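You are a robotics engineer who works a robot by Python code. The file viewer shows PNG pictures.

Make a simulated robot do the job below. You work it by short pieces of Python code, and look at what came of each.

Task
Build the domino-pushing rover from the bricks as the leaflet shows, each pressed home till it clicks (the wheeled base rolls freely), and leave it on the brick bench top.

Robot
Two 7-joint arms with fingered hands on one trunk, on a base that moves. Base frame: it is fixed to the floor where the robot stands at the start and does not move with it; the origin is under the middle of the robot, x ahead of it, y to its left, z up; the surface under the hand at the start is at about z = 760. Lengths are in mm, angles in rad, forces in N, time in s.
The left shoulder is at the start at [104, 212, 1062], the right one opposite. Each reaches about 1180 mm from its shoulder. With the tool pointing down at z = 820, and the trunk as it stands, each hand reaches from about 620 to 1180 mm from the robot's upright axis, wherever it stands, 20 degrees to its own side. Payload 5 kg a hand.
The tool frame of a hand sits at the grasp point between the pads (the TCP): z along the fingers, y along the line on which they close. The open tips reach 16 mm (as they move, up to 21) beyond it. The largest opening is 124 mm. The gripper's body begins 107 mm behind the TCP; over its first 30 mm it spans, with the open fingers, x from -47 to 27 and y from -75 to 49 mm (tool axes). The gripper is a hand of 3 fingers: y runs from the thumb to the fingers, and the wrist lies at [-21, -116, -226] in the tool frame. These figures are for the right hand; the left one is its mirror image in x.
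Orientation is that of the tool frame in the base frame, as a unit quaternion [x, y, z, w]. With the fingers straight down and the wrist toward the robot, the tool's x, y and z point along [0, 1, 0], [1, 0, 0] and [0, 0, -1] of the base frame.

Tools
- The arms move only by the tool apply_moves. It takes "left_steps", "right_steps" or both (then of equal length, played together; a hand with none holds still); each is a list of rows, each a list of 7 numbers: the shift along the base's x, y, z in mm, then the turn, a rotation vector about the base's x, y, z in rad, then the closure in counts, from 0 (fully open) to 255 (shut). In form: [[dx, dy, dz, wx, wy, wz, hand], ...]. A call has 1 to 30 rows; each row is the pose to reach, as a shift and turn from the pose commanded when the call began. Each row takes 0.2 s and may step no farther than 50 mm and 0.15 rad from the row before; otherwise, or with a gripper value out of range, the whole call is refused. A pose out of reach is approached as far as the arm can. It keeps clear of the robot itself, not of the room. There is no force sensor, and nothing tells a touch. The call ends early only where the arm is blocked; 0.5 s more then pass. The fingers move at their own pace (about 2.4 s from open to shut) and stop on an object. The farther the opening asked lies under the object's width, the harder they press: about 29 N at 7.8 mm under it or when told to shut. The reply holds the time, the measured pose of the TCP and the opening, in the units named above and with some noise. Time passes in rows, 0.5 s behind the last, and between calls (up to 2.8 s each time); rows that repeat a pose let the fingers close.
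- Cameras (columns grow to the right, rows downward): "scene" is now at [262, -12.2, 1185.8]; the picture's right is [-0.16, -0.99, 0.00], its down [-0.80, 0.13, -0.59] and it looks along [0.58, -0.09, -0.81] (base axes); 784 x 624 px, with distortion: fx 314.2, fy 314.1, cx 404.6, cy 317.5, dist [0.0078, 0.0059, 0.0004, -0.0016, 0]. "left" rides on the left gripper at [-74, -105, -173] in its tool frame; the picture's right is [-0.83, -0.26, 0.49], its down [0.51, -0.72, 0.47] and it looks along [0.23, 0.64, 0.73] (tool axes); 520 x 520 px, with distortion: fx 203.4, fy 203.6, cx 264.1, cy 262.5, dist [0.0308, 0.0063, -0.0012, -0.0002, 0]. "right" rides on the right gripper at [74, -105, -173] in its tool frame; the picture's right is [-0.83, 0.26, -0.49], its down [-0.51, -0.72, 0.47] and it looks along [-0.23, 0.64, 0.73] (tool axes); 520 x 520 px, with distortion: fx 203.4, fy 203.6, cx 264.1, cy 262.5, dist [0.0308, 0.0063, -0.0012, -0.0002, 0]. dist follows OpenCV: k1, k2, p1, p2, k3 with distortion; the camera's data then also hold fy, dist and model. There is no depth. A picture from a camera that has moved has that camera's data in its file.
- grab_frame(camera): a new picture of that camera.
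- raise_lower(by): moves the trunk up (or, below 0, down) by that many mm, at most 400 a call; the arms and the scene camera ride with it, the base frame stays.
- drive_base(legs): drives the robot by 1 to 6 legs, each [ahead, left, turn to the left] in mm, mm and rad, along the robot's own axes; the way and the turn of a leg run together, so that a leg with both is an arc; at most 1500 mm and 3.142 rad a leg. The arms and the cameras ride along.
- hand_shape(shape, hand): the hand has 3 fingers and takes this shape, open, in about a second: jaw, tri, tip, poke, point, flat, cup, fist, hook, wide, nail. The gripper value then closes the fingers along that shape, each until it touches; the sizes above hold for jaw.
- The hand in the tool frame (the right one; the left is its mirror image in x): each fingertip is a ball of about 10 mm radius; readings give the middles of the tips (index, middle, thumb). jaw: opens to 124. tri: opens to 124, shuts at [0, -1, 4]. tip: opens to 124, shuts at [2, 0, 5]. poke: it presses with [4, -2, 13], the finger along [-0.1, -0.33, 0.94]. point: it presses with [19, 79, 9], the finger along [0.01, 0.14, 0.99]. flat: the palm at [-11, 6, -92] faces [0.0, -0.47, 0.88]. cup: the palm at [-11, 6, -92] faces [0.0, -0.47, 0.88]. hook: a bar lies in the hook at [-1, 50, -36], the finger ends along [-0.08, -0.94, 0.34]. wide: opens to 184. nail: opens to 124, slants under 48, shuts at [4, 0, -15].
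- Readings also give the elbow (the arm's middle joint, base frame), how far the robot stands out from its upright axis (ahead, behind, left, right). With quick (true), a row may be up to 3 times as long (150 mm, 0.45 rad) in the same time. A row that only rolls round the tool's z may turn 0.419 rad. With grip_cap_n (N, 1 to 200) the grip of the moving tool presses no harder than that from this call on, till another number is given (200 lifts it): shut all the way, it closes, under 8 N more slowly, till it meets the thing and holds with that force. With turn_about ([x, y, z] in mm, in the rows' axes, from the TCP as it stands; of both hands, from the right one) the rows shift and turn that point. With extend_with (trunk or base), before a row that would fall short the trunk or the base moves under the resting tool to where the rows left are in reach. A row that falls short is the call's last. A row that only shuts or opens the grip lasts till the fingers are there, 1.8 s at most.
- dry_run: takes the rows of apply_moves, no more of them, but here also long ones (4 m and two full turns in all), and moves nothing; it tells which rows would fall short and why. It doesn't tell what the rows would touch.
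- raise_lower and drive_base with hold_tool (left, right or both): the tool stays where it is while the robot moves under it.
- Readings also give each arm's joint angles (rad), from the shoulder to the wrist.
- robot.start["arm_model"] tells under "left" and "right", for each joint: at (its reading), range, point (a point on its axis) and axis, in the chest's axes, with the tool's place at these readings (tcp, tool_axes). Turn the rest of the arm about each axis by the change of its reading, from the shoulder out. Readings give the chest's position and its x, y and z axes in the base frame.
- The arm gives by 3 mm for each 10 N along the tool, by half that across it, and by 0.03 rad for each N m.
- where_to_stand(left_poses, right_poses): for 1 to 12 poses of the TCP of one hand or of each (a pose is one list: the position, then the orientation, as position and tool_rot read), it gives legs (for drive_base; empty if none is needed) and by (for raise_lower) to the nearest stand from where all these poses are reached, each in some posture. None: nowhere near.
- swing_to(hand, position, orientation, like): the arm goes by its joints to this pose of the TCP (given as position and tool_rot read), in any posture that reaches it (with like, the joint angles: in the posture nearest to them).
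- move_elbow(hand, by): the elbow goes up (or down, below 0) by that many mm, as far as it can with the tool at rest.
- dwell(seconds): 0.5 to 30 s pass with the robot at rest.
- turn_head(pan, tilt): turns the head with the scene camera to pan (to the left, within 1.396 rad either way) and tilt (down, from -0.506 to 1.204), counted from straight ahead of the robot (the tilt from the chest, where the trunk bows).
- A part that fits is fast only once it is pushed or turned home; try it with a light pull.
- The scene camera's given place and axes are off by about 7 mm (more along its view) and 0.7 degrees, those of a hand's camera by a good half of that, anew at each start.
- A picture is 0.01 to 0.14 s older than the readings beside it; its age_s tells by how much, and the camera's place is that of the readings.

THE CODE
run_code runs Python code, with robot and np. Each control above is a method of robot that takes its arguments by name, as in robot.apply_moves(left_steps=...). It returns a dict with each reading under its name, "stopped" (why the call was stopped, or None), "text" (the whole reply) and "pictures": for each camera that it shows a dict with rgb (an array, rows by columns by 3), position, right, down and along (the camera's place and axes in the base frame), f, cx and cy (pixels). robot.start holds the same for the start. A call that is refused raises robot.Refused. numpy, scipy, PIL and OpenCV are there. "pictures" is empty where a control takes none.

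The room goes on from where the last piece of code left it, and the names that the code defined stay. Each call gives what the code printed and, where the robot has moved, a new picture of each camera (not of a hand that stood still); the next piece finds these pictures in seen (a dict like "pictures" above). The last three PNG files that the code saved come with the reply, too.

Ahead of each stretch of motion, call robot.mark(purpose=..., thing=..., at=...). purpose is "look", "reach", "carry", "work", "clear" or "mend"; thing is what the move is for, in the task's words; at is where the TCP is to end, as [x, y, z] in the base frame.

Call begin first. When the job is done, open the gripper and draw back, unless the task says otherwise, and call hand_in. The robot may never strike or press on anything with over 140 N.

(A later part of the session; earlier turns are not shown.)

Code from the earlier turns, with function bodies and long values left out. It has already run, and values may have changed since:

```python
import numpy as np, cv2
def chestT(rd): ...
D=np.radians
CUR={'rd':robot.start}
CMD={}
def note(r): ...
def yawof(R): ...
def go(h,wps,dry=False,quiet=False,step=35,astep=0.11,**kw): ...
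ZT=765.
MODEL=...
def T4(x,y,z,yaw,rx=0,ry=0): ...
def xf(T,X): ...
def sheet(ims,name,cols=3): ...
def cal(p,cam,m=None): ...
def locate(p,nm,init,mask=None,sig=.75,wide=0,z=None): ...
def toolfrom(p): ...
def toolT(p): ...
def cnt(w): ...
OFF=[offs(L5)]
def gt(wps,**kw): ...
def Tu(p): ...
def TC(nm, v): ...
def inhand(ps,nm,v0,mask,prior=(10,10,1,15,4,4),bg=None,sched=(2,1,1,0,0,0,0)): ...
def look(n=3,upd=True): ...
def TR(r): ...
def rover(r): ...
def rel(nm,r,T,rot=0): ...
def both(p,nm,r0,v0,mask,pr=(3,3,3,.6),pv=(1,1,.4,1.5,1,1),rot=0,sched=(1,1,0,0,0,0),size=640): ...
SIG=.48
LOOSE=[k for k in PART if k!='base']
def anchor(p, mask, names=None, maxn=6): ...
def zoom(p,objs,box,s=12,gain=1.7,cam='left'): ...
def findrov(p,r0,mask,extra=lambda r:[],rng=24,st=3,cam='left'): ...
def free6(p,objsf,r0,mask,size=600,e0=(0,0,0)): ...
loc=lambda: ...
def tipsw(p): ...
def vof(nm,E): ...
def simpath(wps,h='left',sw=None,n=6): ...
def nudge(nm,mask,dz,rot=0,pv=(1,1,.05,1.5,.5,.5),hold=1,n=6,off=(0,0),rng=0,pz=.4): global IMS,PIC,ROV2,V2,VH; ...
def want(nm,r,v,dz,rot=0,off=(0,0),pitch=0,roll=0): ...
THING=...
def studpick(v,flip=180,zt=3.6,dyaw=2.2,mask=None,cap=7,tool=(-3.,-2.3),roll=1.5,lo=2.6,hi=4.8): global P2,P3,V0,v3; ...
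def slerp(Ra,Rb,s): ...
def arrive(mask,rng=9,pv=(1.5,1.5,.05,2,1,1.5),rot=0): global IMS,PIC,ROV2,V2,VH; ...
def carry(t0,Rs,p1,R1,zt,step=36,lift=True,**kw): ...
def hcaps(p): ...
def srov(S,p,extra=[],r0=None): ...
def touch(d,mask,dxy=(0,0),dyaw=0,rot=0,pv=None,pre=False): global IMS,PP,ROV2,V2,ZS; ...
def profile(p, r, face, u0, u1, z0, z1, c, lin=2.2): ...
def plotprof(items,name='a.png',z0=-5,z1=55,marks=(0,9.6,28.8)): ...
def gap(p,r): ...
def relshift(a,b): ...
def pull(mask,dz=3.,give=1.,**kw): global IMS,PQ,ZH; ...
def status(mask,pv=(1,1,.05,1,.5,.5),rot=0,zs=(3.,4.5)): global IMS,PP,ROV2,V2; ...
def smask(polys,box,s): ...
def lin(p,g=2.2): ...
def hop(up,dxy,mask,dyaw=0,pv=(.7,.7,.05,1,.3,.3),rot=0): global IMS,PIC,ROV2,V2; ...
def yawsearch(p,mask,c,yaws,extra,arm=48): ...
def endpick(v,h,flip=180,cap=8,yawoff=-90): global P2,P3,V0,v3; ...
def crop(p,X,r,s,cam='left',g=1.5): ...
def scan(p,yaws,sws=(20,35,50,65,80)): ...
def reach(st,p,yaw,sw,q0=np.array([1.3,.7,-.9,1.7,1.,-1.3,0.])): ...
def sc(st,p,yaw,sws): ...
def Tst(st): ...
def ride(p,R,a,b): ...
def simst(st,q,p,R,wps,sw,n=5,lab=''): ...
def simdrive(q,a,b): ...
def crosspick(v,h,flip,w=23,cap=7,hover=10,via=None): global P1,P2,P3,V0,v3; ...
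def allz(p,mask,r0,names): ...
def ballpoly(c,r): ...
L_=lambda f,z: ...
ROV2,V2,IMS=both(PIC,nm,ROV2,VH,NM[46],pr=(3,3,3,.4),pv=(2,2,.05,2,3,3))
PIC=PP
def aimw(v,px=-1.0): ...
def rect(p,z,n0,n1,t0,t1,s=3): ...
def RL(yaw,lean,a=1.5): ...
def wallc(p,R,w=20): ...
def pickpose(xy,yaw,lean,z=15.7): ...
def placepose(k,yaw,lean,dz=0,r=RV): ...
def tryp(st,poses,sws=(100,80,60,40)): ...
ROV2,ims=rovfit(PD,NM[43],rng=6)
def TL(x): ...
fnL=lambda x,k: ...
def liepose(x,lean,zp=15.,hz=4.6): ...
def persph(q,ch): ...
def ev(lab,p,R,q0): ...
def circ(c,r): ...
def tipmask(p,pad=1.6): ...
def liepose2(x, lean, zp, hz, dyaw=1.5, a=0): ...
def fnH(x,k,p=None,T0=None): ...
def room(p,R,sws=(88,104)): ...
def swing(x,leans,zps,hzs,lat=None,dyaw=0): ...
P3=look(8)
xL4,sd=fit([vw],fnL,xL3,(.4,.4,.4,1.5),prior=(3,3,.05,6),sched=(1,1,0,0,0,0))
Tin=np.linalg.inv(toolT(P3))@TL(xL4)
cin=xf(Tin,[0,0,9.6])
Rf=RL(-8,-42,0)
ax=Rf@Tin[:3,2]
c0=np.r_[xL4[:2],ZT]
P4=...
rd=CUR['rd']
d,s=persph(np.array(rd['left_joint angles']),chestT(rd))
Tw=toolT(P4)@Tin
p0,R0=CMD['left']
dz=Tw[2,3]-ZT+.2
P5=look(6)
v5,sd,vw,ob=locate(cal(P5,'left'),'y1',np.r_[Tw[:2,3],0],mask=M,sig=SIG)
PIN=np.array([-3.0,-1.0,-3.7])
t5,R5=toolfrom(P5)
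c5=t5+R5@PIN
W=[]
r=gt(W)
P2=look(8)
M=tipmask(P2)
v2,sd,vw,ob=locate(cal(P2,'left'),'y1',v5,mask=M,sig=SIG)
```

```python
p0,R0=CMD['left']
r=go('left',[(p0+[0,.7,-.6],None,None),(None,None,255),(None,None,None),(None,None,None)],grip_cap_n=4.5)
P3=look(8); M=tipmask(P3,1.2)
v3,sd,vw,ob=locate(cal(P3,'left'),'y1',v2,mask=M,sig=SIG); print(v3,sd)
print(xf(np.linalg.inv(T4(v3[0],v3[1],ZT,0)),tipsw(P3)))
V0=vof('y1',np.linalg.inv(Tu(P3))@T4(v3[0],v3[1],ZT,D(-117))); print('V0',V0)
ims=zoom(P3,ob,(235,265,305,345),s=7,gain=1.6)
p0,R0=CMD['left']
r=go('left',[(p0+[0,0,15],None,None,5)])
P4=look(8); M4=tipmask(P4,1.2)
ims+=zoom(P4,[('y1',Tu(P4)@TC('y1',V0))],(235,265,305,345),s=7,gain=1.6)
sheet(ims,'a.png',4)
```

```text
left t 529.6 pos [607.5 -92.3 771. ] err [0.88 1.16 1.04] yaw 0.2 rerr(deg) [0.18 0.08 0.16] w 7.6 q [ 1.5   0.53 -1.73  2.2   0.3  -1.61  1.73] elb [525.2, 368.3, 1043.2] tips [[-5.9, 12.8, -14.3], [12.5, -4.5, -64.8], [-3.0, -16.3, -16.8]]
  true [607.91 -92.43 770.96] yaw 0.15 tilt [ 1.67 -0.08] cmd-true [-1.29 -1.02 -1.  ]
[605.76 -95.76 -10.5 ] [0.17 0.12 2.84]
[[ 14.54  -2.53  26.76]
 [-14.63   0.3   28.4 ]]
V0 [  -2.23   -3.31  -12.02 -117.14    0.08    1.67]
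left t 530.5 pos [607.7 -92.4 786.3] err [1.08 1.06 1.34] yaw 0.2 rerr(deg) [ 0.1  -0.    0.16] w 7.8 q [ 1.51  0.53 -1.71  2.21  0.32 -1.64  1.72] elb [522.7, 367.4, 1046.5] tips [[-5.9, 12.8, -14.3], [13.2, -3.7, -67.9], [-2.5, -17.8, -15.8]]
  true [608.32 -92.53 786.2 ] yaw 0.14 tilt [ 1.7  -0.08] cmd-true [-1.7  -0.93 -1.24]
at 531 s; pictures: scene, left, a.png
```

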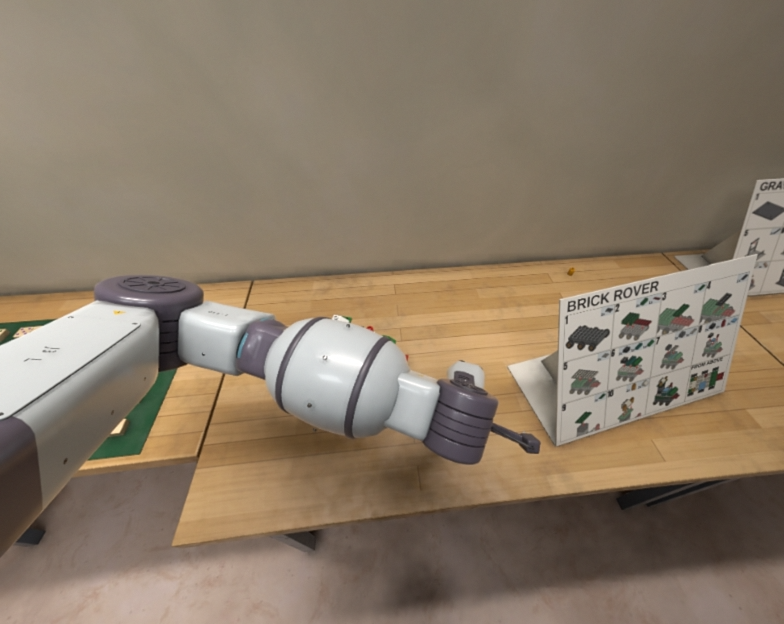

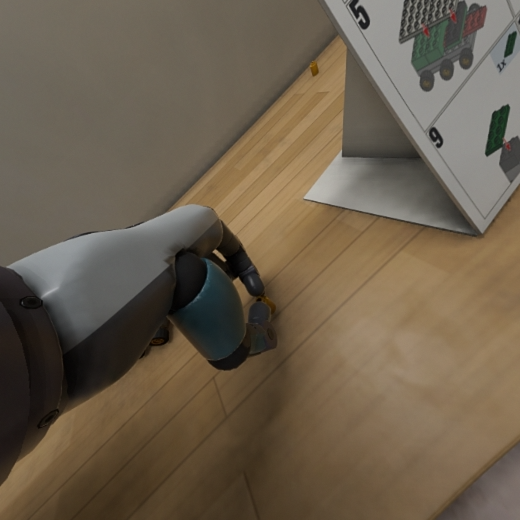

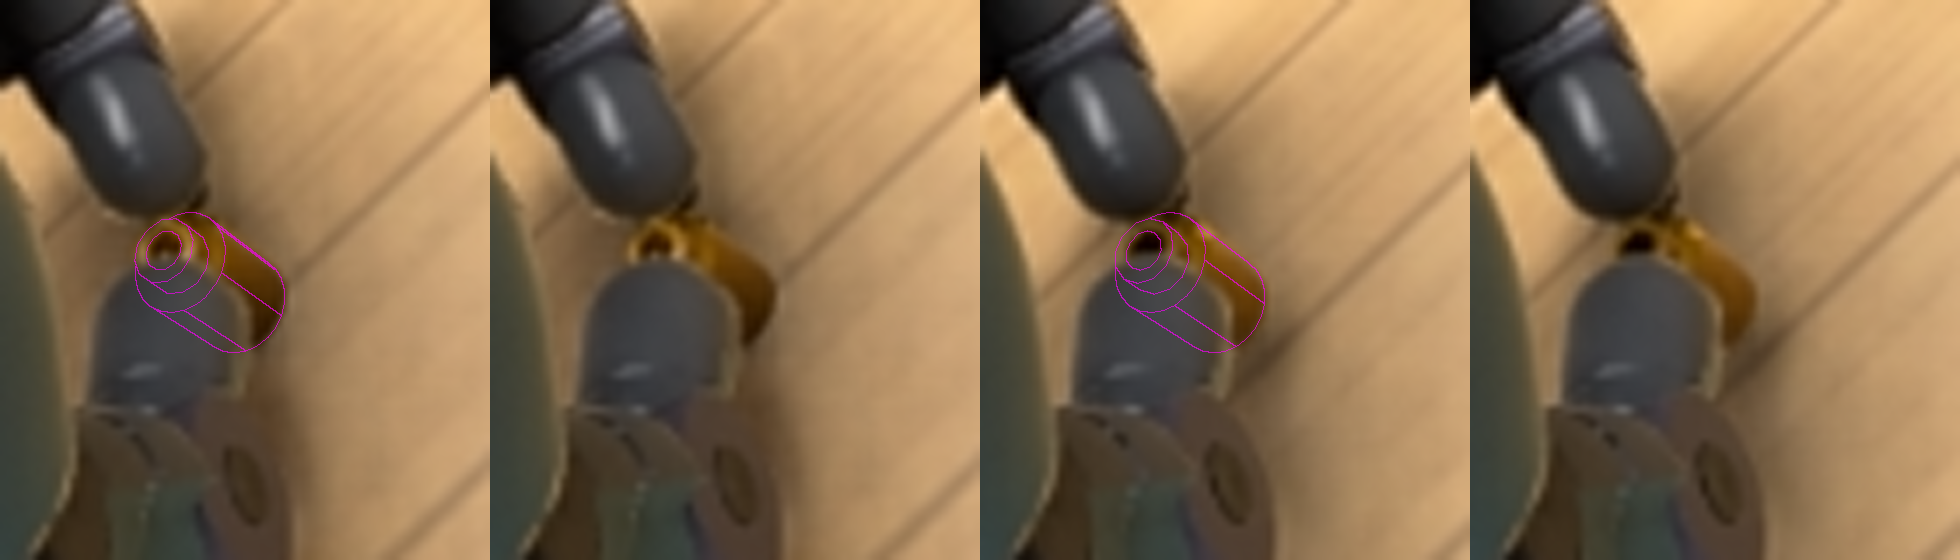

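```python
nm='y1'
if nm in LOOSE: LOOSE.remove(nm)
out=inhand([P4],nm,V0,M4,prior=(2,2,.05,.05,6,6)); print(out[:2] if isinstance(out,tuple) else out)
VH=V0.copy()
p1,R1=want(nm,ROV2,VH,15,off=(0,2.5)); print(p1,yawof(R1))
t0,Rs=toolfrom(P4)
W=[(t0+[14,8,45],None,None,22),(np.r_[690,-20,895],slerp(Rs,R1,.3),None,30),(np.r_[730,110,928],slerp(Rs,R1,.85),None,30),(p1+[4,-4,16],R1,None,22),(p1,R1,None,9)]
simpath(W+[(p1-[0,0,18],R1)]); r=gt(W+[(p1-[0,0,22],R1,None)],dry=True); print(r['text'][:40])
```

```text
inhand y1 [  -2.58   -3.54  -12.02 -117.14    2.27    4.75] +- [0.26 0.17 0.05 0.05 0.88 1.26] rms [8.3]
(array([  -2.58,   -3.54,  -12.02, -117.14,    2.27,    4.75]), [array([[[ 84.58,  68.7 ,  46.99],
        [ 84.96,  69.01,  47.19],
        [ 84.73,  68.82,  47.07],
        ...,
        [153.33, 120.89,  83.08],
        [153.33, 120.89,  83.08],
        [153.33, 120.89,  83.08]],

       [[ 84.21,  68.38,  46.72],
        [ 84.59,  68.68,  46.93],
        [ 84.35,  68.49,  46.8 ],
        ...,
        [153.33, 120.89,  83.08],
        [153.33, 120.88,  83.08],
        [153.32, 120.89,  83.08]],

       [[ 84.44,  68.58,  46.89],
        [ 84.82,  68.88,  47.09],
        [ 84.58,  68.69,  46.97],
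        ...,
        [153.33, 120.89,  83.08],
        [153.33, 120.89,  83.08],
        [153.32, 120.89,  83.08]],

       ...,

       [[108.54,  92.55,  68.71],
        [108.51,  92.53,  68.67],
        [108.53,  92.54,  68.7 ],
        ...,
        [124.78, 100.15,  71.35],
        [124.79, 100.16,  71.35],
        [124.78, 100.15,  71.35]],

       [[108.52,  92.55,  68.72],
        [108.49,  92.53,  68.68],
        [108.51,  92.54,  68.7 ],
        ...,
        [124.78, 100.15,  71.35],
        [124.79, 100.15,  71.35],
        [124.77, 100.14,  71.35]],

       [[108.55,  92.55,  68.71],
        [108.52,  92.53,  68.67],
        [108.54,  92.54,  68.69],
        ...,
        [124.78, 100.15,  71.35],
        [124.79, 100.16,  71.35],
        [124.78, 100.15,  71.35]]], shape=(370, 390, 3), dtype=float32)])
[717.49 173.45 908.16] 27.882363814010432
  sim [622.32 -84.53 831.2 ] True [ 1.57  0.56 -1.66  2.26  0.4  -1.66  1.69] sw 79 leaf/wall/bench/rover [131. 320. 172. 124.]
  sim [690. -20. 895.] True [ 1.62  0.67 -1.49  2.23  0.54 -1.68  1.63] sw 79 leaf/wall/bench/rover [139. 278. 214. 135.]
  sim [730. 110. 928.] True [ 1.59  0.87 -1.35  2.21  0.61 -1.72  1.64] sw 80 leaf/wall/bench/rover [161. 201. 262. 152.]
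  sim [721.49 169.45 924.16] True [ 1.52  0.98 -1.28  2.24  0.6  -1.7   1.63] sw 80 leaf/wall/bench/rover [224. 192. 280. 177.]
  sim [717.49 173.45 908.16] True [ 1.44  0.98 -1.23  2.24  0.56 -1.7   1.61] sw 78 leaf/wall/bench/rover [265. 193. 266. 182.]
  sim [717.49 173.45 890.16] True [ 1.42  0.97 -1.24  2.23  0.53 -1.68  1.62] sw 79 leaf/wall/bench/rover [263. 195. 252. 165.]
18 every row is in reach
left fingertips at the last pose, as now bent (base frame): [[731.0, 174.0, 900.0], [705.0, 182.0, 953.0], [703.0, 162.0, 901.0]]
every row is in reach
left fingertips at
at 531 s; pictures: scene
```

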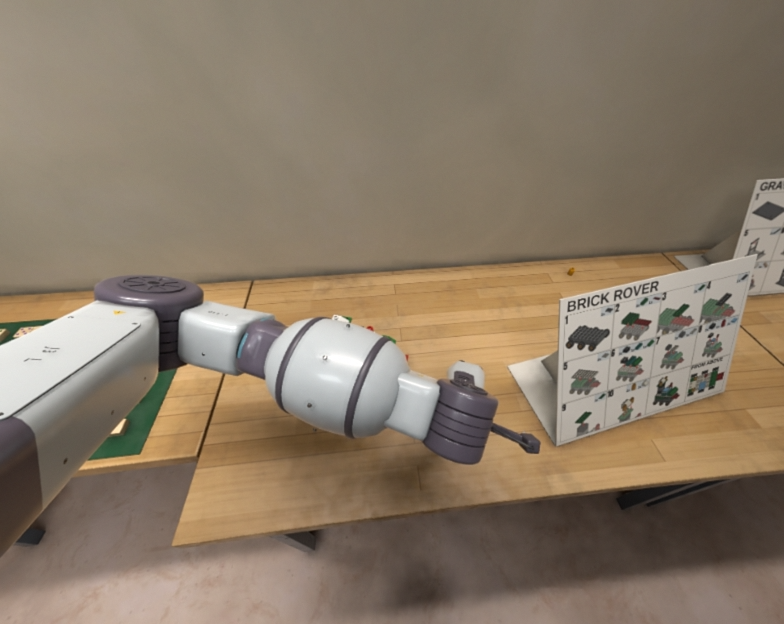

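```python
r=robot.dwell(seconds=3); note(r)
P5=look(8); print(CUR['rd']['left_fingertips'],CUR['rd']['left_width'])
out=inhand([P5],nm,V0,M4,prior=(2,2,.05,.05,6,6))
a=zoom(P4,[],(245,280,290,330),s=11,gain=1.8)[1]; b=zoom(P5,[],(245,280,290,330),s=11,gain=1.8)[1]
sheet([a,b,np.clip(128+3*(np.asarray(b,float)-np.asarray(a,float)),0,255).astype(np.float32)],'a.png',3)
```

```text
true [607.96 -92.5  785.57] yaw 0.14 tilt [ 1.62 -0.05] cmd-true [-1.34 -0.96 -0.62]
[[-5.9, 12.8, -14.3], [13.2, -3.7, -67.9], [-2.5, -17.8, -15.8]] 7.8
inhand y1 [  -2.81   -3.52  -12.02 -117.14    2.05    5.49] +- [0.27 0.18 0.05 0.05 0.86 1.46] rms [8.3]
at 534 s; pictures: scene, a.png
```

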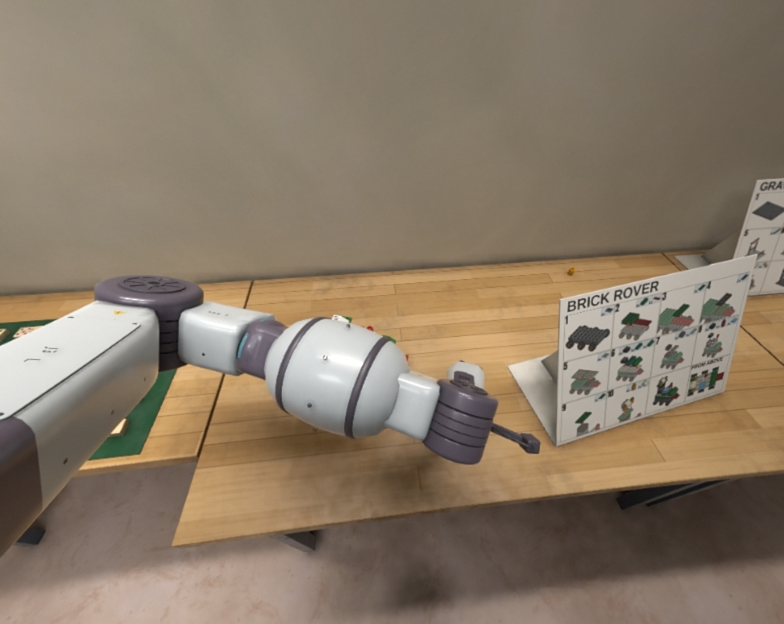

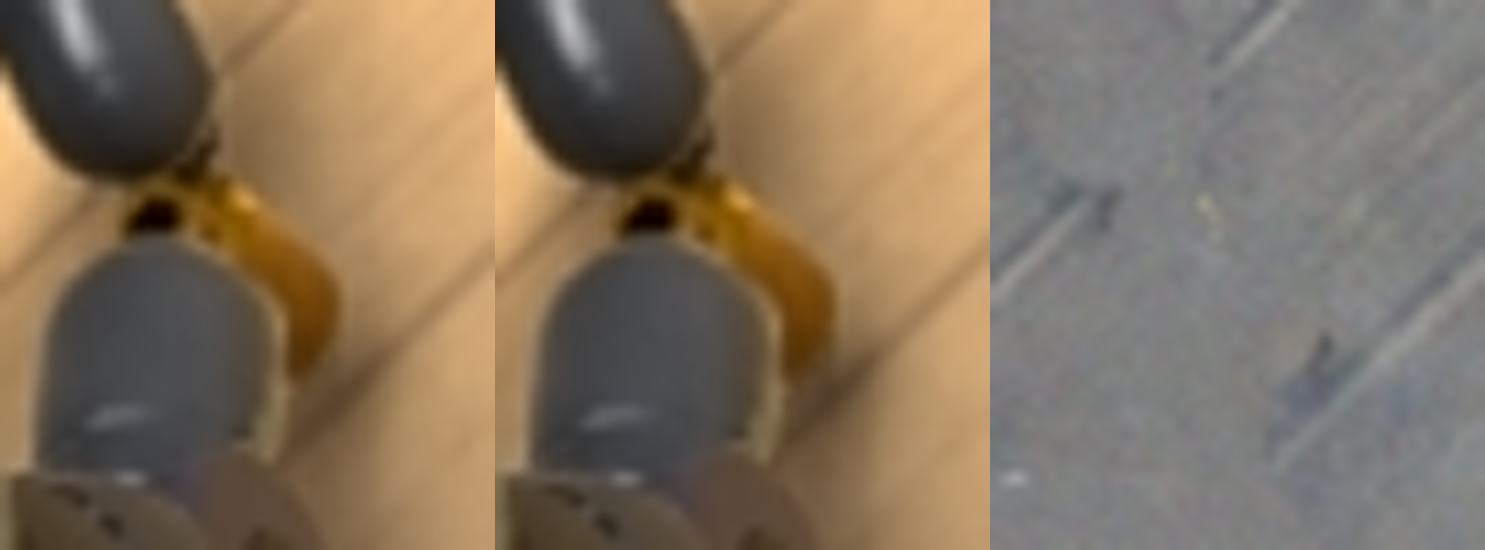

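```python
PG=P3; PH=P5
VH=V0.copy(); VH[[0,1,4,5]]=[-2.4,-3.4,.8,2.6]
p1,R1=want(nm,ROV2,VH,15,off=(0,2.5))
W=[(t0+[14,8,45],None,None,22),(np.r_[690,-20,895],slerp(Rs,R1,.3),None,30),(np.r_[730,110,928],slerp(Rs,R1,.85),None,30),(p1+[4,-4,16],R1,None,22),(p1,R1,None,9)]
dp,dR=OFF[0]; d2=np.array([-.5,-.3,-.6])
Wc=[(w[0]+(dp if i<1 else d2),None if w[1] is None else dR@w[1])+w[2:] for i,w in enumerate(W)]
robot.mark(purpose='carry',thing=THING[nm],at=[float(p1[0]-2.5),float(p1[1]),float(p1[2]-15)])
r=go('left',Wc); print(r['stopped'])
MY=M4|tipmask(PH,1.2)
arrive(MY,pv=(1.,1.,.05,.05,3,3))
ob=rover(ROV2)+[(nm,Tu(PIC)@TC(nm,V2))]
sheet(zoom(PIC,ob,(245,275,305,335),s=10,gain=1.4)+[zoom(PG,[],(245,275,305,335),s=10,gain=1.8)[1]],'b.png',3)
```

```text
left t 537.4 pos [717.9 175.1 906.4] err [ 0.85  1.78 -1.16] yaw 27.7 rerr(deg) [ 0.19  0.13 -0.06] w 6.9 q [ 1.65  1.01 -1.47  2.24  0.6  -1.62  1.72] elb [417.9, 541.9, 1158.5] tips [[-5.9, 12.8, -14.3], [13.2, -3.7, -67.9], [-2.4, -15.8, -16.2]]
None
  true [717.99 175.01 906.4 ] yaw 27.70 tilt [2.58 0.52] cmd-true [-0.94 -1.7   1.16]
  anchor n=0 [0. 0. 0. 0. 0. 0.] true [717.99 175.01 906.4 ]
  roll search [(0.208, 0.0), (0.45, -3.0), (0.466, 3.0), (0.579, -6.0)]
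rover [691.59 129.56 -89.34  -0.89] +- [0.02 0.02 0.02 0.05] hand [  -2.56   -3.51  -12.02 -117.14    2.7     1.68] +- [0.15 0.1  0.05 0.05 0.67 1.  ] rms 10.8
  REL(x,y,z,yaw,rx,ry) [-1.24  2.32 14.32 -0.07 -0.14  2.13]
at 537 s; pictures: scene, left, a.png, b.png
```

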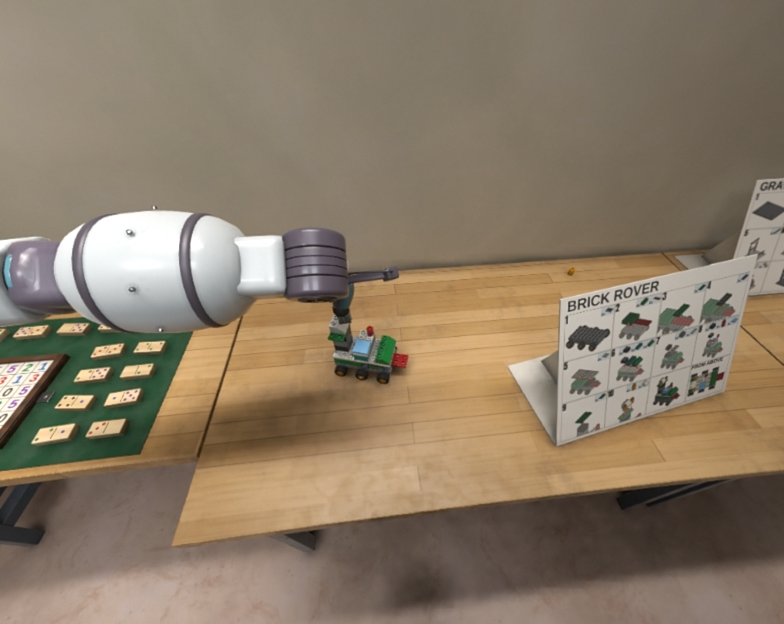

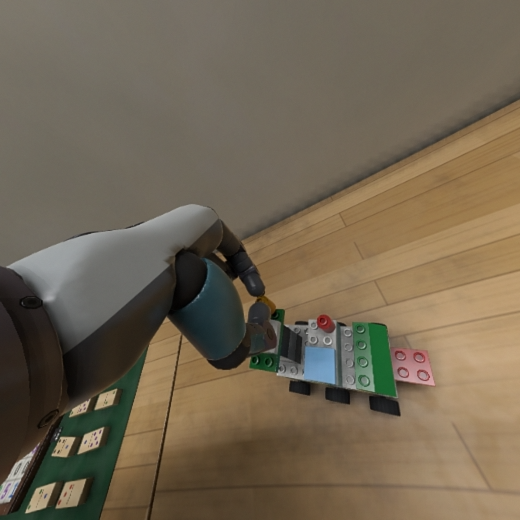

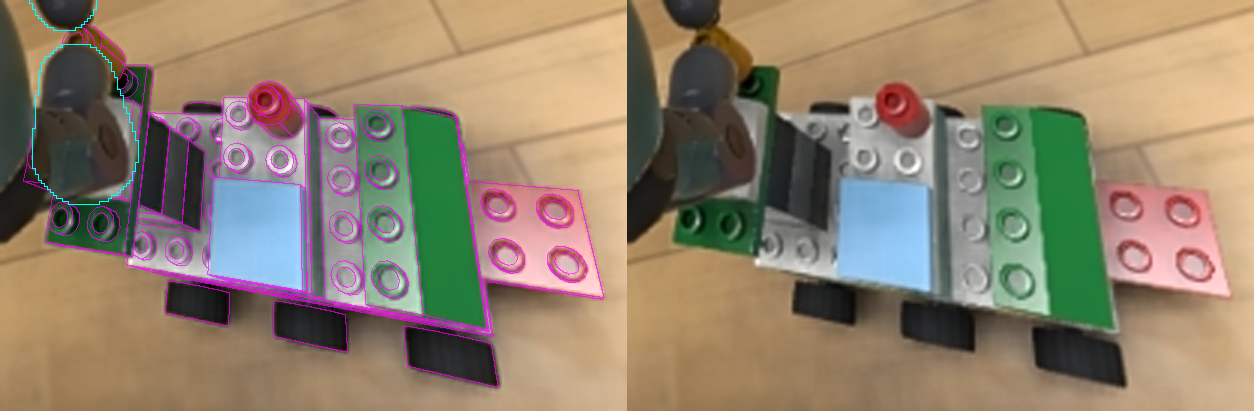

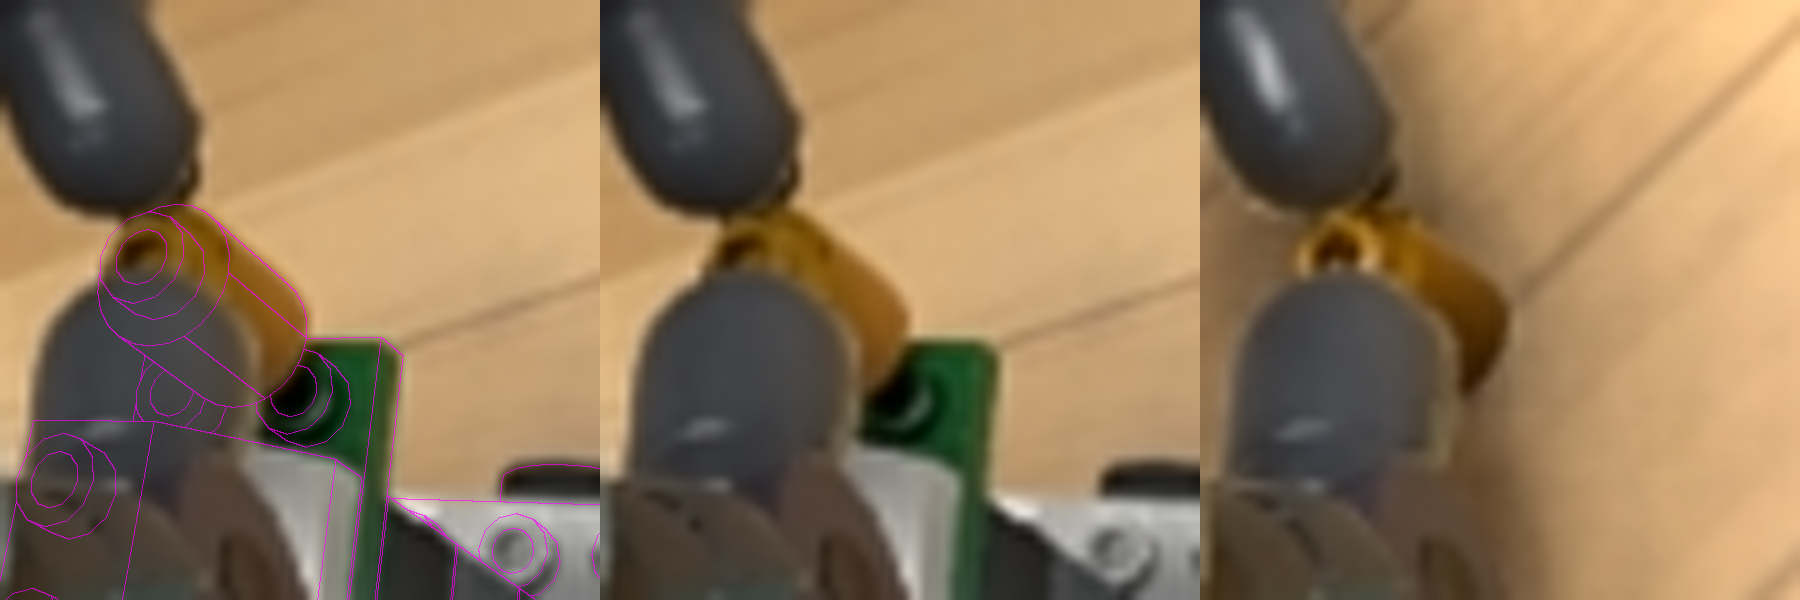

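```python
VH=np.array([-2.45,-3.42,-12.02,-117.14,1.5,1.7])
e=nudge(nm,MY,6.2,pv=(.3,.3,.05,.05,1,1),n=8,off=(0,.4),pz=.6)
ob=rover(ROV2)+[(nm,Tu(PIC)@TC(nm,VH))]
sheet(zoom(PIC,ob,(245,275,305,335),s=10,gain=1.4),'a.png',2)
```

```text
true [716.31 172.51 899.13] yaw 27.77 tilt [ 2.23 -0.59] cmd-true [-1.24 -0.17  0.23]
  anchor n=0 [0. 0. 0. 0. 0. 0.] true [716.31 172.51 899.13]
rover [691.71 128.76 -89.33  -0.34] +- [0.02 0.02 0.02 0.05] hand [  -2.59   -3.54  -12.02 -117.14    1.98    1.85] +- [0.14 0.09 0.05 0.05 0.51 0.69] rms 10.9
  REL(x,y,z,yaw,rx,ry) [ 0.86  0.46  6.57 -0.07 -0.33  0.3 ]
at 539 s; pictures: scene, left, a.png
```

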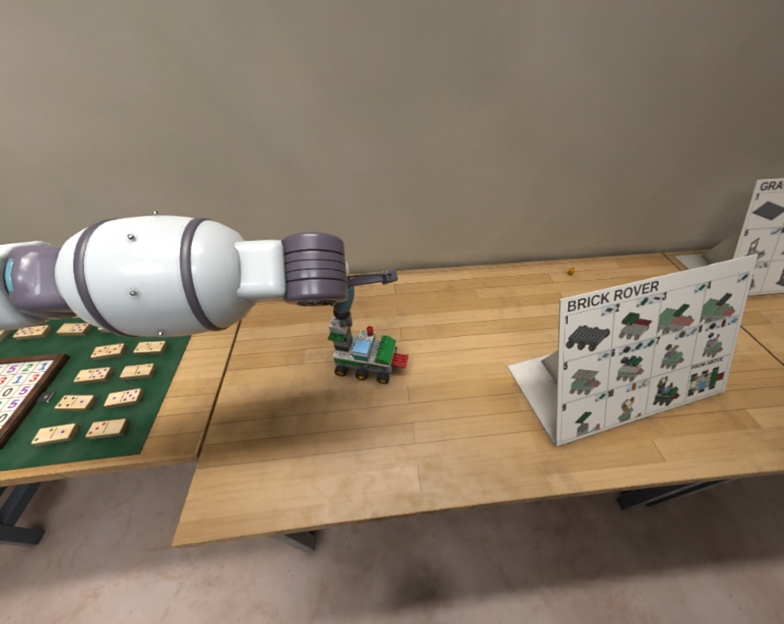

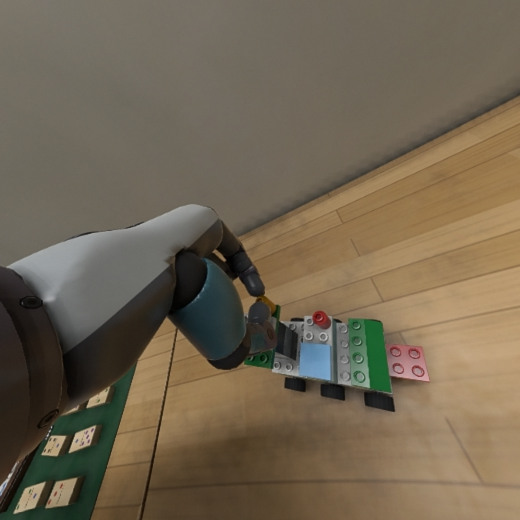

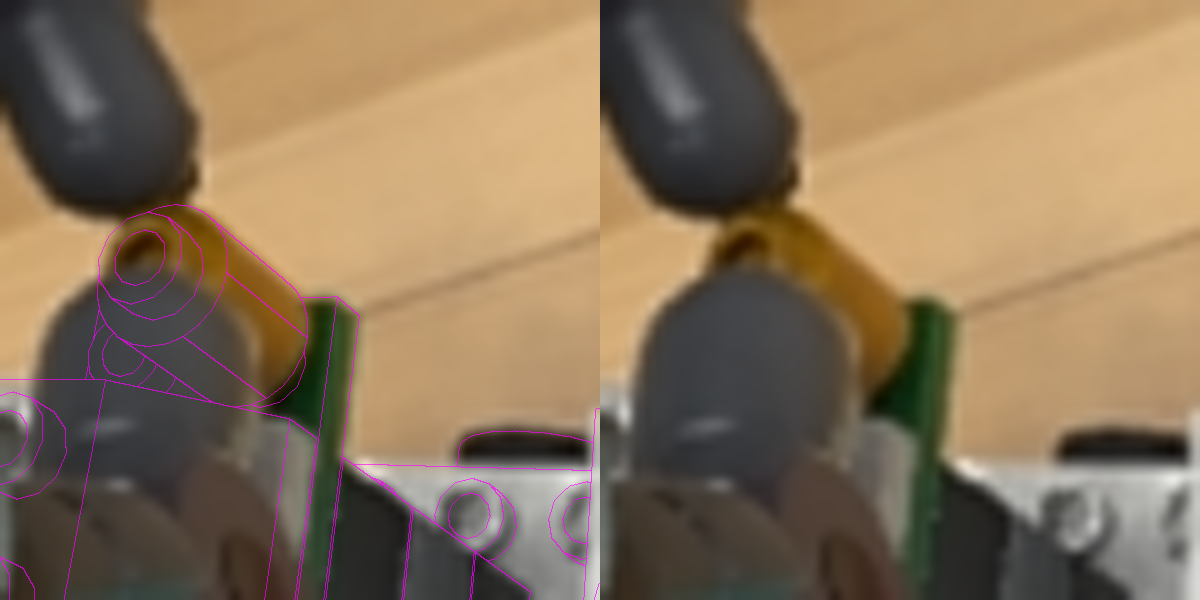

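```python
def step(dz,dxy,mask,pv=(.3,.3,.05,.05,1,1),rows=(1,1),n=8,**kw):
    global PIC,ROV2,V2,IMS
    p0,R0=CMD['left']; d=TR(ROV2)[:3,:3]@np.r_[dxy,dz]
    r=go('left',[(p0+d*k,None,None) for k in rows],quiet=True,**kw)
    PIC=anchor(look(n),mask)
    ROV2,V2,IMS=both(PIC,nm,ROV2,VH,mask,pr=(3,3,3,.6),pv=pv)
    print('   tips',CUR['rd']['left_fingertips'],CUR['rd']['left_width'])
    sheet(zoom(PIC,rover(ROV2)+[(nm,Tu(PIC)@TC(nm,V2))],(245,275,305,335),s=10,gain=1.4),'a.png',2)
step(-1.3,(-.85,-.35),MY)
```

```text
true [715.13 174.21 897.32] yaw 27.84 tilt [ 2.17 -0.57] cmd-true [-0.42 -1.04  0.74]
  anchor n=0 [0. 0. 0. 0. 0. 0.] true [715.13 174.21 897.32]
rover [691.82 129.46 -89.29  -0.49] +- [0.02 0.02 0.02 0.05] hand [  -2.46   -3.83  -12.02 -117.14    1.92    2.38] +- [0.14 0.11 0.05 0.05 0.56 0.75] rms 10.8
  REL(x,y,z,yaw,rx,ry) [ 0.09 -0.63  4.93 -0.03 -0.83  0.03]
   tips [[-5.9, 12.8, -14.3], [13.2, -3.7, -67.9], [-2.4, -15.8, -16.2]] 6.6
at 539 s; pictures: scene, a.png
```

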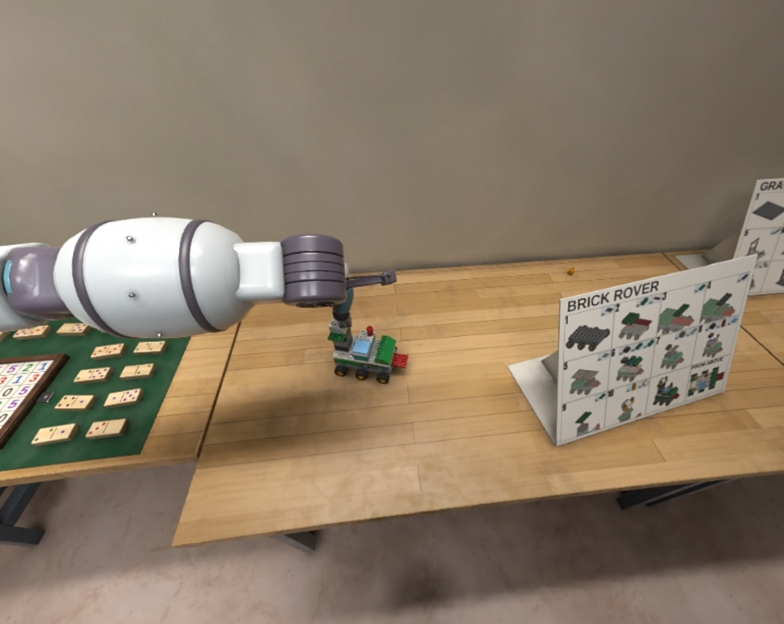

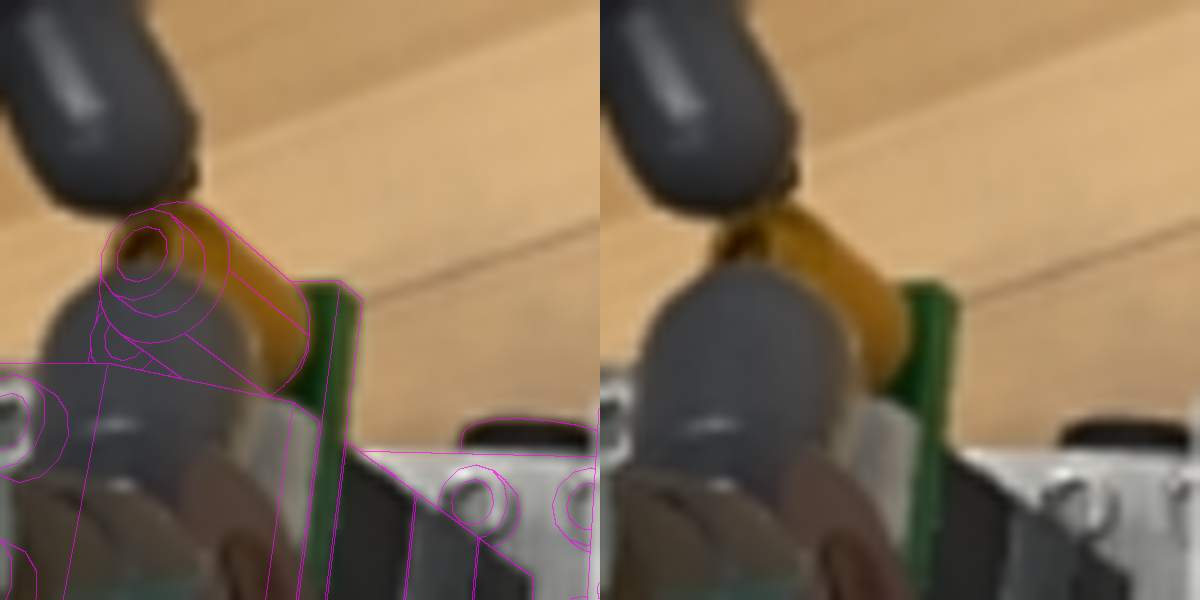

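```python
robot.mark(purpose='work',thing=THING[nm],at=[715.5,174.,892.5])
p0,R0=CMD['left']; Rr=TR(ROV2)[:3,:3]
r=go('left',[(p0+Rr@np.r_[0,.5,-.1],None,None),(p0+Rr@np.r_[0,.75,-.5],None,None),(p0+Rr@np.r_[0,.8,-1.3],None,None),(p0+Rr@np.r_[0,.8,-2.2],None,None)],quiet=True)
step(-.5,(0,0),MY,pv=(.4,.4,.3,.05,1.5,1.5),rows=(1,))
```

```text
true [716.86 173.   896.08] yaw 27.76 tilt [ 2.32 -0.54] cmd-true [-1.34  0.18 -0.73]
  anchor n=0 [0. 0. 0. 0. 0. 0.] true [716.86 173.   896.08]
rover [691.24 129.24 -89.37  -0.84] +- [0.02 0.02 0.02 0.05] hand [  -2.42   -3.63  -11.73 -117.14    3.97    3.75] +- [0.17 0.13 0.23 0.05 0.55 0.82] rms 10.9
  REL(x,y,z,yaw,rx,ry) [ 0.67  1.2   4.35 -0.02 -2.84  1.26]
   tips [[-4.8, 13.0, -14.3], [13.2, -3.7, -67.9], [-3.6, -16.1, -17.2]] 7.0
at 541 s; pictures: scene, a.png
```

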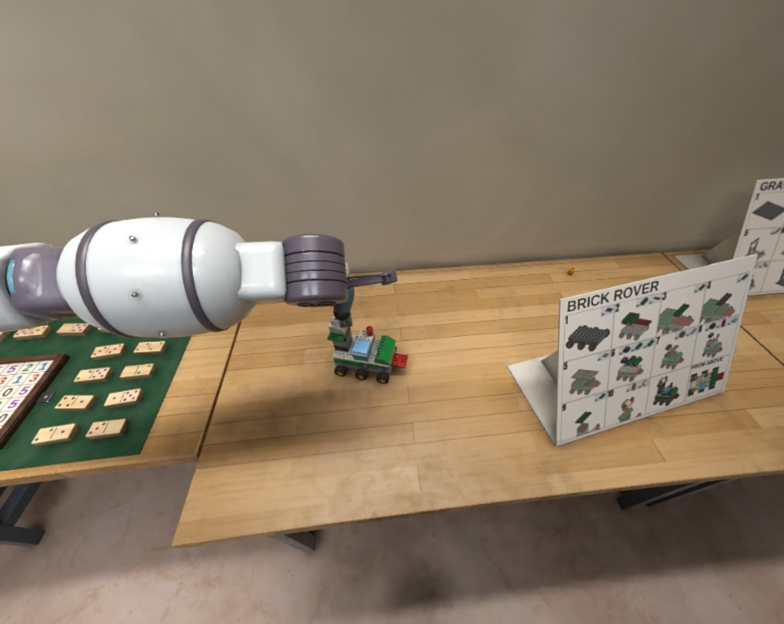

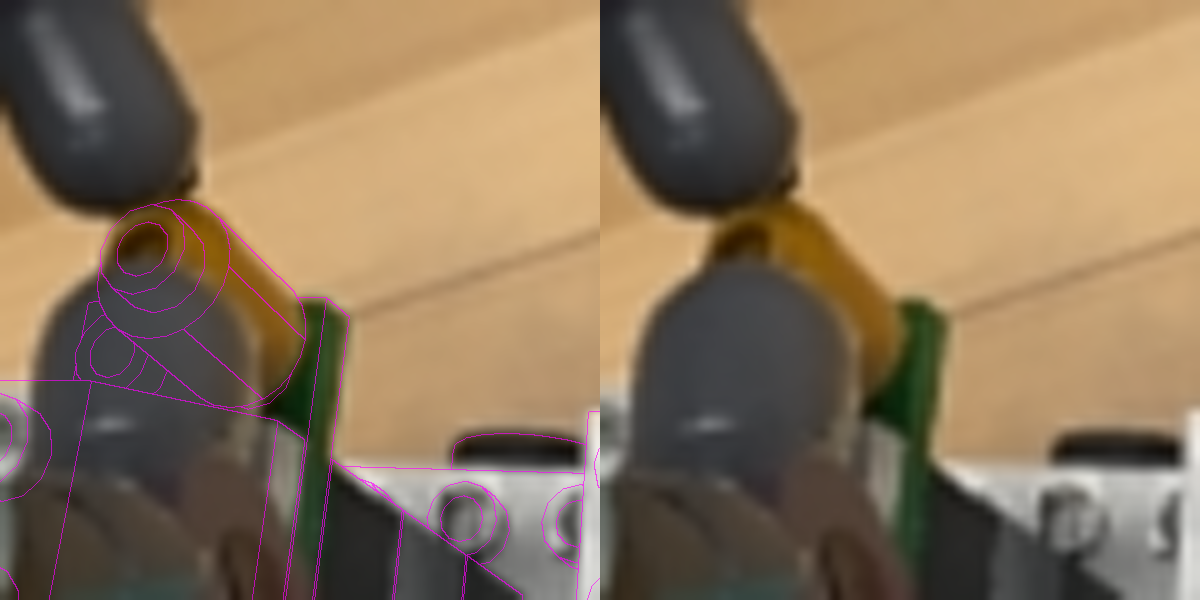

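```python
e1=rel(nm,ROV2,Tu(PIC)@TC(nm,VH),0); e2=rel(nm,ROV2,Tu(PIC)@TC(nm,V2),0)
e=.5*(np.array(e1)+np.array(e2)); print(e)
p0,R0=CMD['left']; Rr=TR(ROV2)[:3,:3]; sh=-e[:2]
robot.mark(purpose='mend',thing=THING[nm],at=[715.,174.,896.])
r=go('left',[(p0+Rr@np.r_[0,0,3.2],None,None,4),(p0+Rr@np.r_[sh,4.2],None,None,4),(p0+Rr@np.r_[sh,3.2],None,None)],quiet=True)
step(-1.2,(0,0),MY,pv=(.4,.4,.05,.05,1.5,1.5),rows=(1,1))
```

```text
[ 0.73  1.35  4.19 -0.03 -1.49  0.76]
  true [715.76 175.16 897.56] yaw 27.79 tilt [ 2.22 -0.51] cmd-true [-1.6  -1.25 -0.21]
  anchor n=0 [0. 0. 0. 0. 0. 0.] true [715.76 175.16 897.56]
rover [691.79 128.62 -89.33  -0.65] +- [0.02 0.02 0.02 0.05] hand [  -2.43   -4.01  -12.03 -117.14    2.88    4.04] +- [0.18 0.11 0.05 0.05 0.58 0.9 ] rms 10.8
  REL(x,y,z,yaw,rx,ry) [-1.58 -0.17  5.34 -0.06 -2.69  0.19]
   tips [[-4.8, 13.0, -14.3], [13.2, -3.7, -67.9], [-3.2, -16.4, -15.9]] 6.7
at 542 s; pictures: scene, a.png
```

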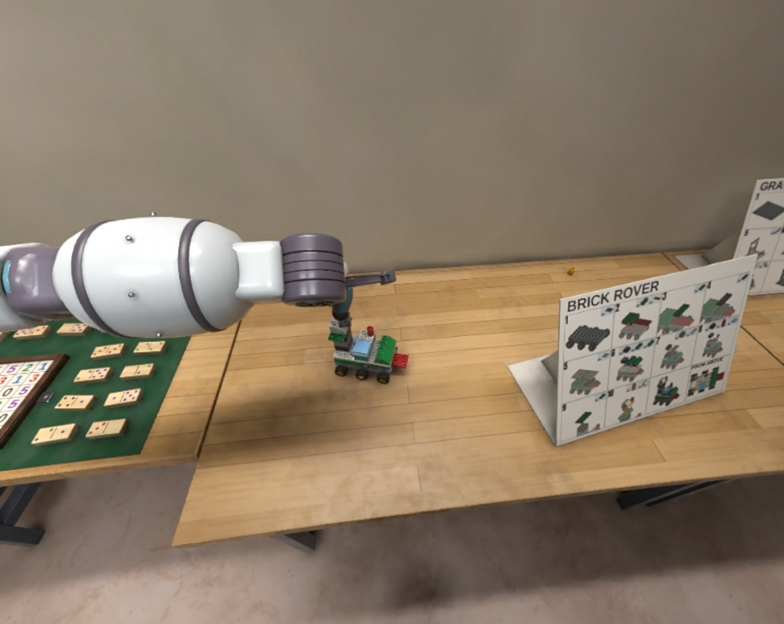

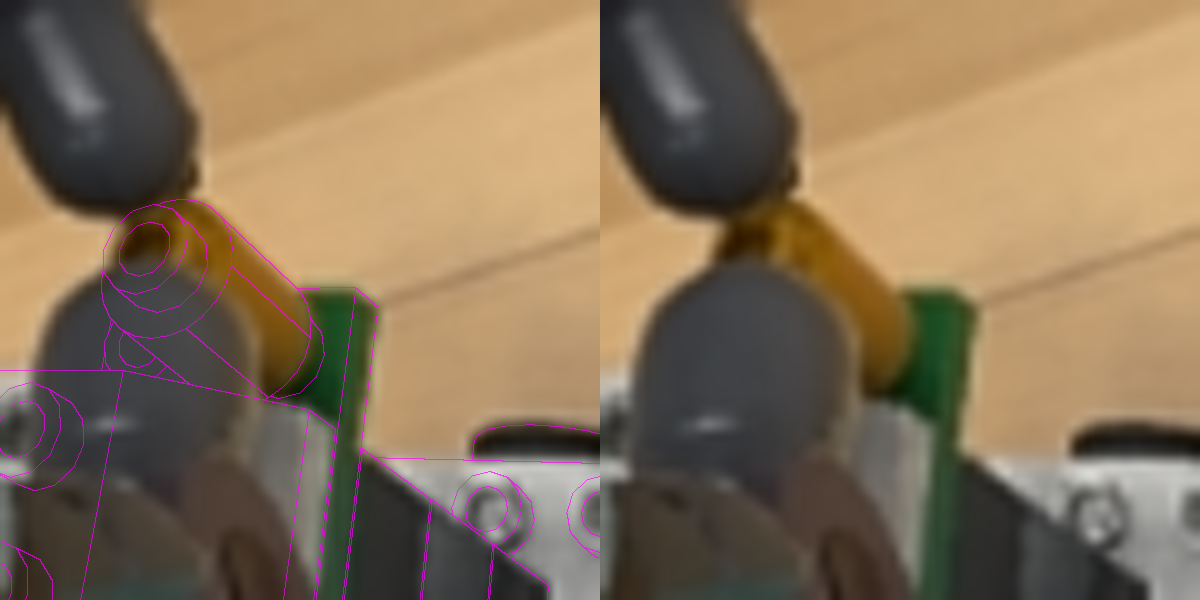

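```python
VH=.7*V2+.3*VH; VH[2]=-12.02
print(rel(nm,ROV2,Tu(PIC)@TC(nm,VH),0))
pw,Rw_=want(nm,ROV2,VH,5.0,0,(-.3,.15))
gt([(pw,Rw_,None,2.),(None,None,None)],quiet=True)
step(0,(0,0),MY,pv=(.4,.4,.05,.05,1.5,1.5),rows=()) if False else None
PIC=anchor(look(8),MY); ROV2,V2,IMS=both(PIC,nm,ROV2,VH,MY,pr=(3,3,3,.6),pv=(.4,.4,.05,.05,1.5,1.5))
sheet(zoom(PIC,rover(ROV2)+[(nm,Tu(PIC)@TC(nm,V2))],(245,275,305,335),s=10,gain=1.4),'a.png',2)
```

```text
[-1.7  -0.15  5.34 -0.06 -1.96  0.22]
  true [715.32 173.63 897.47] yaw 27.79 tilt [ 4.02 -0.74] cmd-true [-1.26 -1.08 -0.46]
  anchor n=0 [0. 0. 0. 0. 0. 0.] true [715.32 173.63 897.47]
rover [691.99 125.83 -89.46  -0.61] +- [0.02 0.03 0.02 0.06] hand [  -2.44   -4.41  -12.02 -117.14    1.64    3.99] +- [0.22 0.13 0.05 0.05 0.76 1.06] rms 14.2
  REL(x,y,z,yaw,rx,ry) [-2.31 -0.26  5.23 -0.   -0.28 -1.14]
at 543 s; pictures: scene, a.png
```

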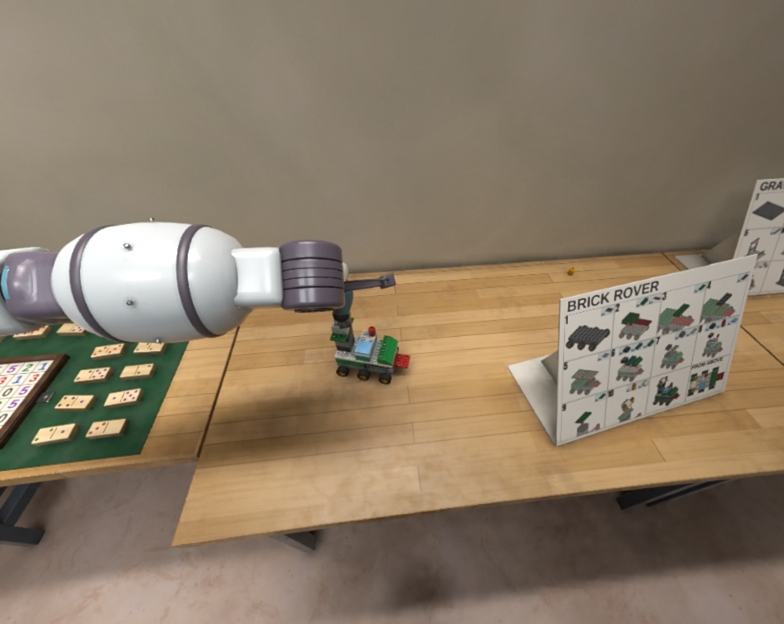

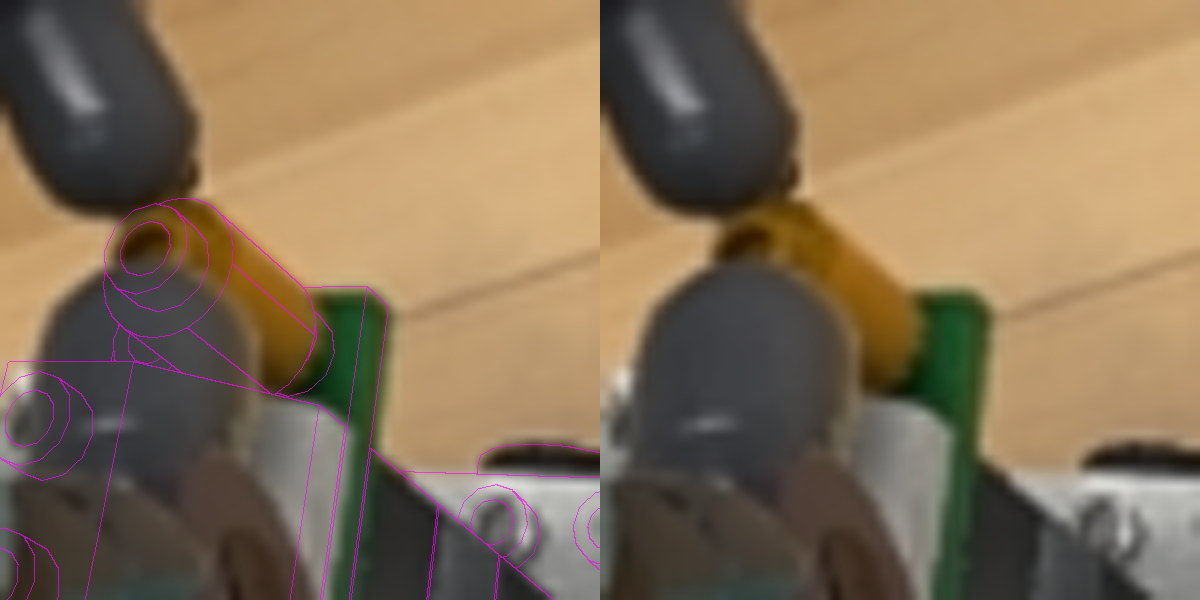

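```python
PIC=anchor(look(10),MY)
ROV2=findrov(PIC,ROV2,MY,lambda r:[(nm,Tu(PIC)@TC(nm,V2))],rng=3,st=1)
ROV2,V2,IMS=both(PIC,nm,ROV2,VH,MY,pr=(3,3,3,.6),pv=(.4,.4,.05,.05,1.5,1.5),sched=(2,1,1,0,0,0,0))
x,ii=free6(PIC,loc(),ROV2,MY|circ((268,307),12))
sheet(IMS+zoom(PIC,rover(ROV2)+[(nm,Tu(PIC)@TC(nm,V2))],(245,275,305,335),s=10,gain=1.4),'a.png',2)
m=MODEL['wslope']; print({k:v for k,v in m.items() if np.isscalar(v)})
```

```text
true [715.32 173.63 897.47] yaw 27.79 tilt [ 4.02 -0.74] cmd-true [-1.26 -1.08 -0.46]
  anchor n=0 [0. 0. 0. 0. 0. 0.] true [715.32 173.63 897.47]
  roll search [(0.207, 1.0), (0.246, 2.0), (0.279, 0.0), (0.344, 3.0)]
rover [691.73 124.75 -89.34  -0.63] +- [0.02 0.02 0.02 0.05] hand [  -2.24   -4.22  -12.03 -117.14    2.31    3.78] +- [0.22 0.12 0.05 0.05 0.61 0.96] rms 10.7
  REL(x,y,z,yaw,rx,ry) [-3.72  0.18  5.26 -0.09 -0.4  -0.45]
rover x,y,yaw,dz,roll,pitch [691.92 124.66 -89.41  -0.76   0.22  -0.13] rms 10.5
{'nx': 2, 'ny': 2, 'h': 19.2, 'kind': 'slope'}
at 543 s; pictures: a.png
```

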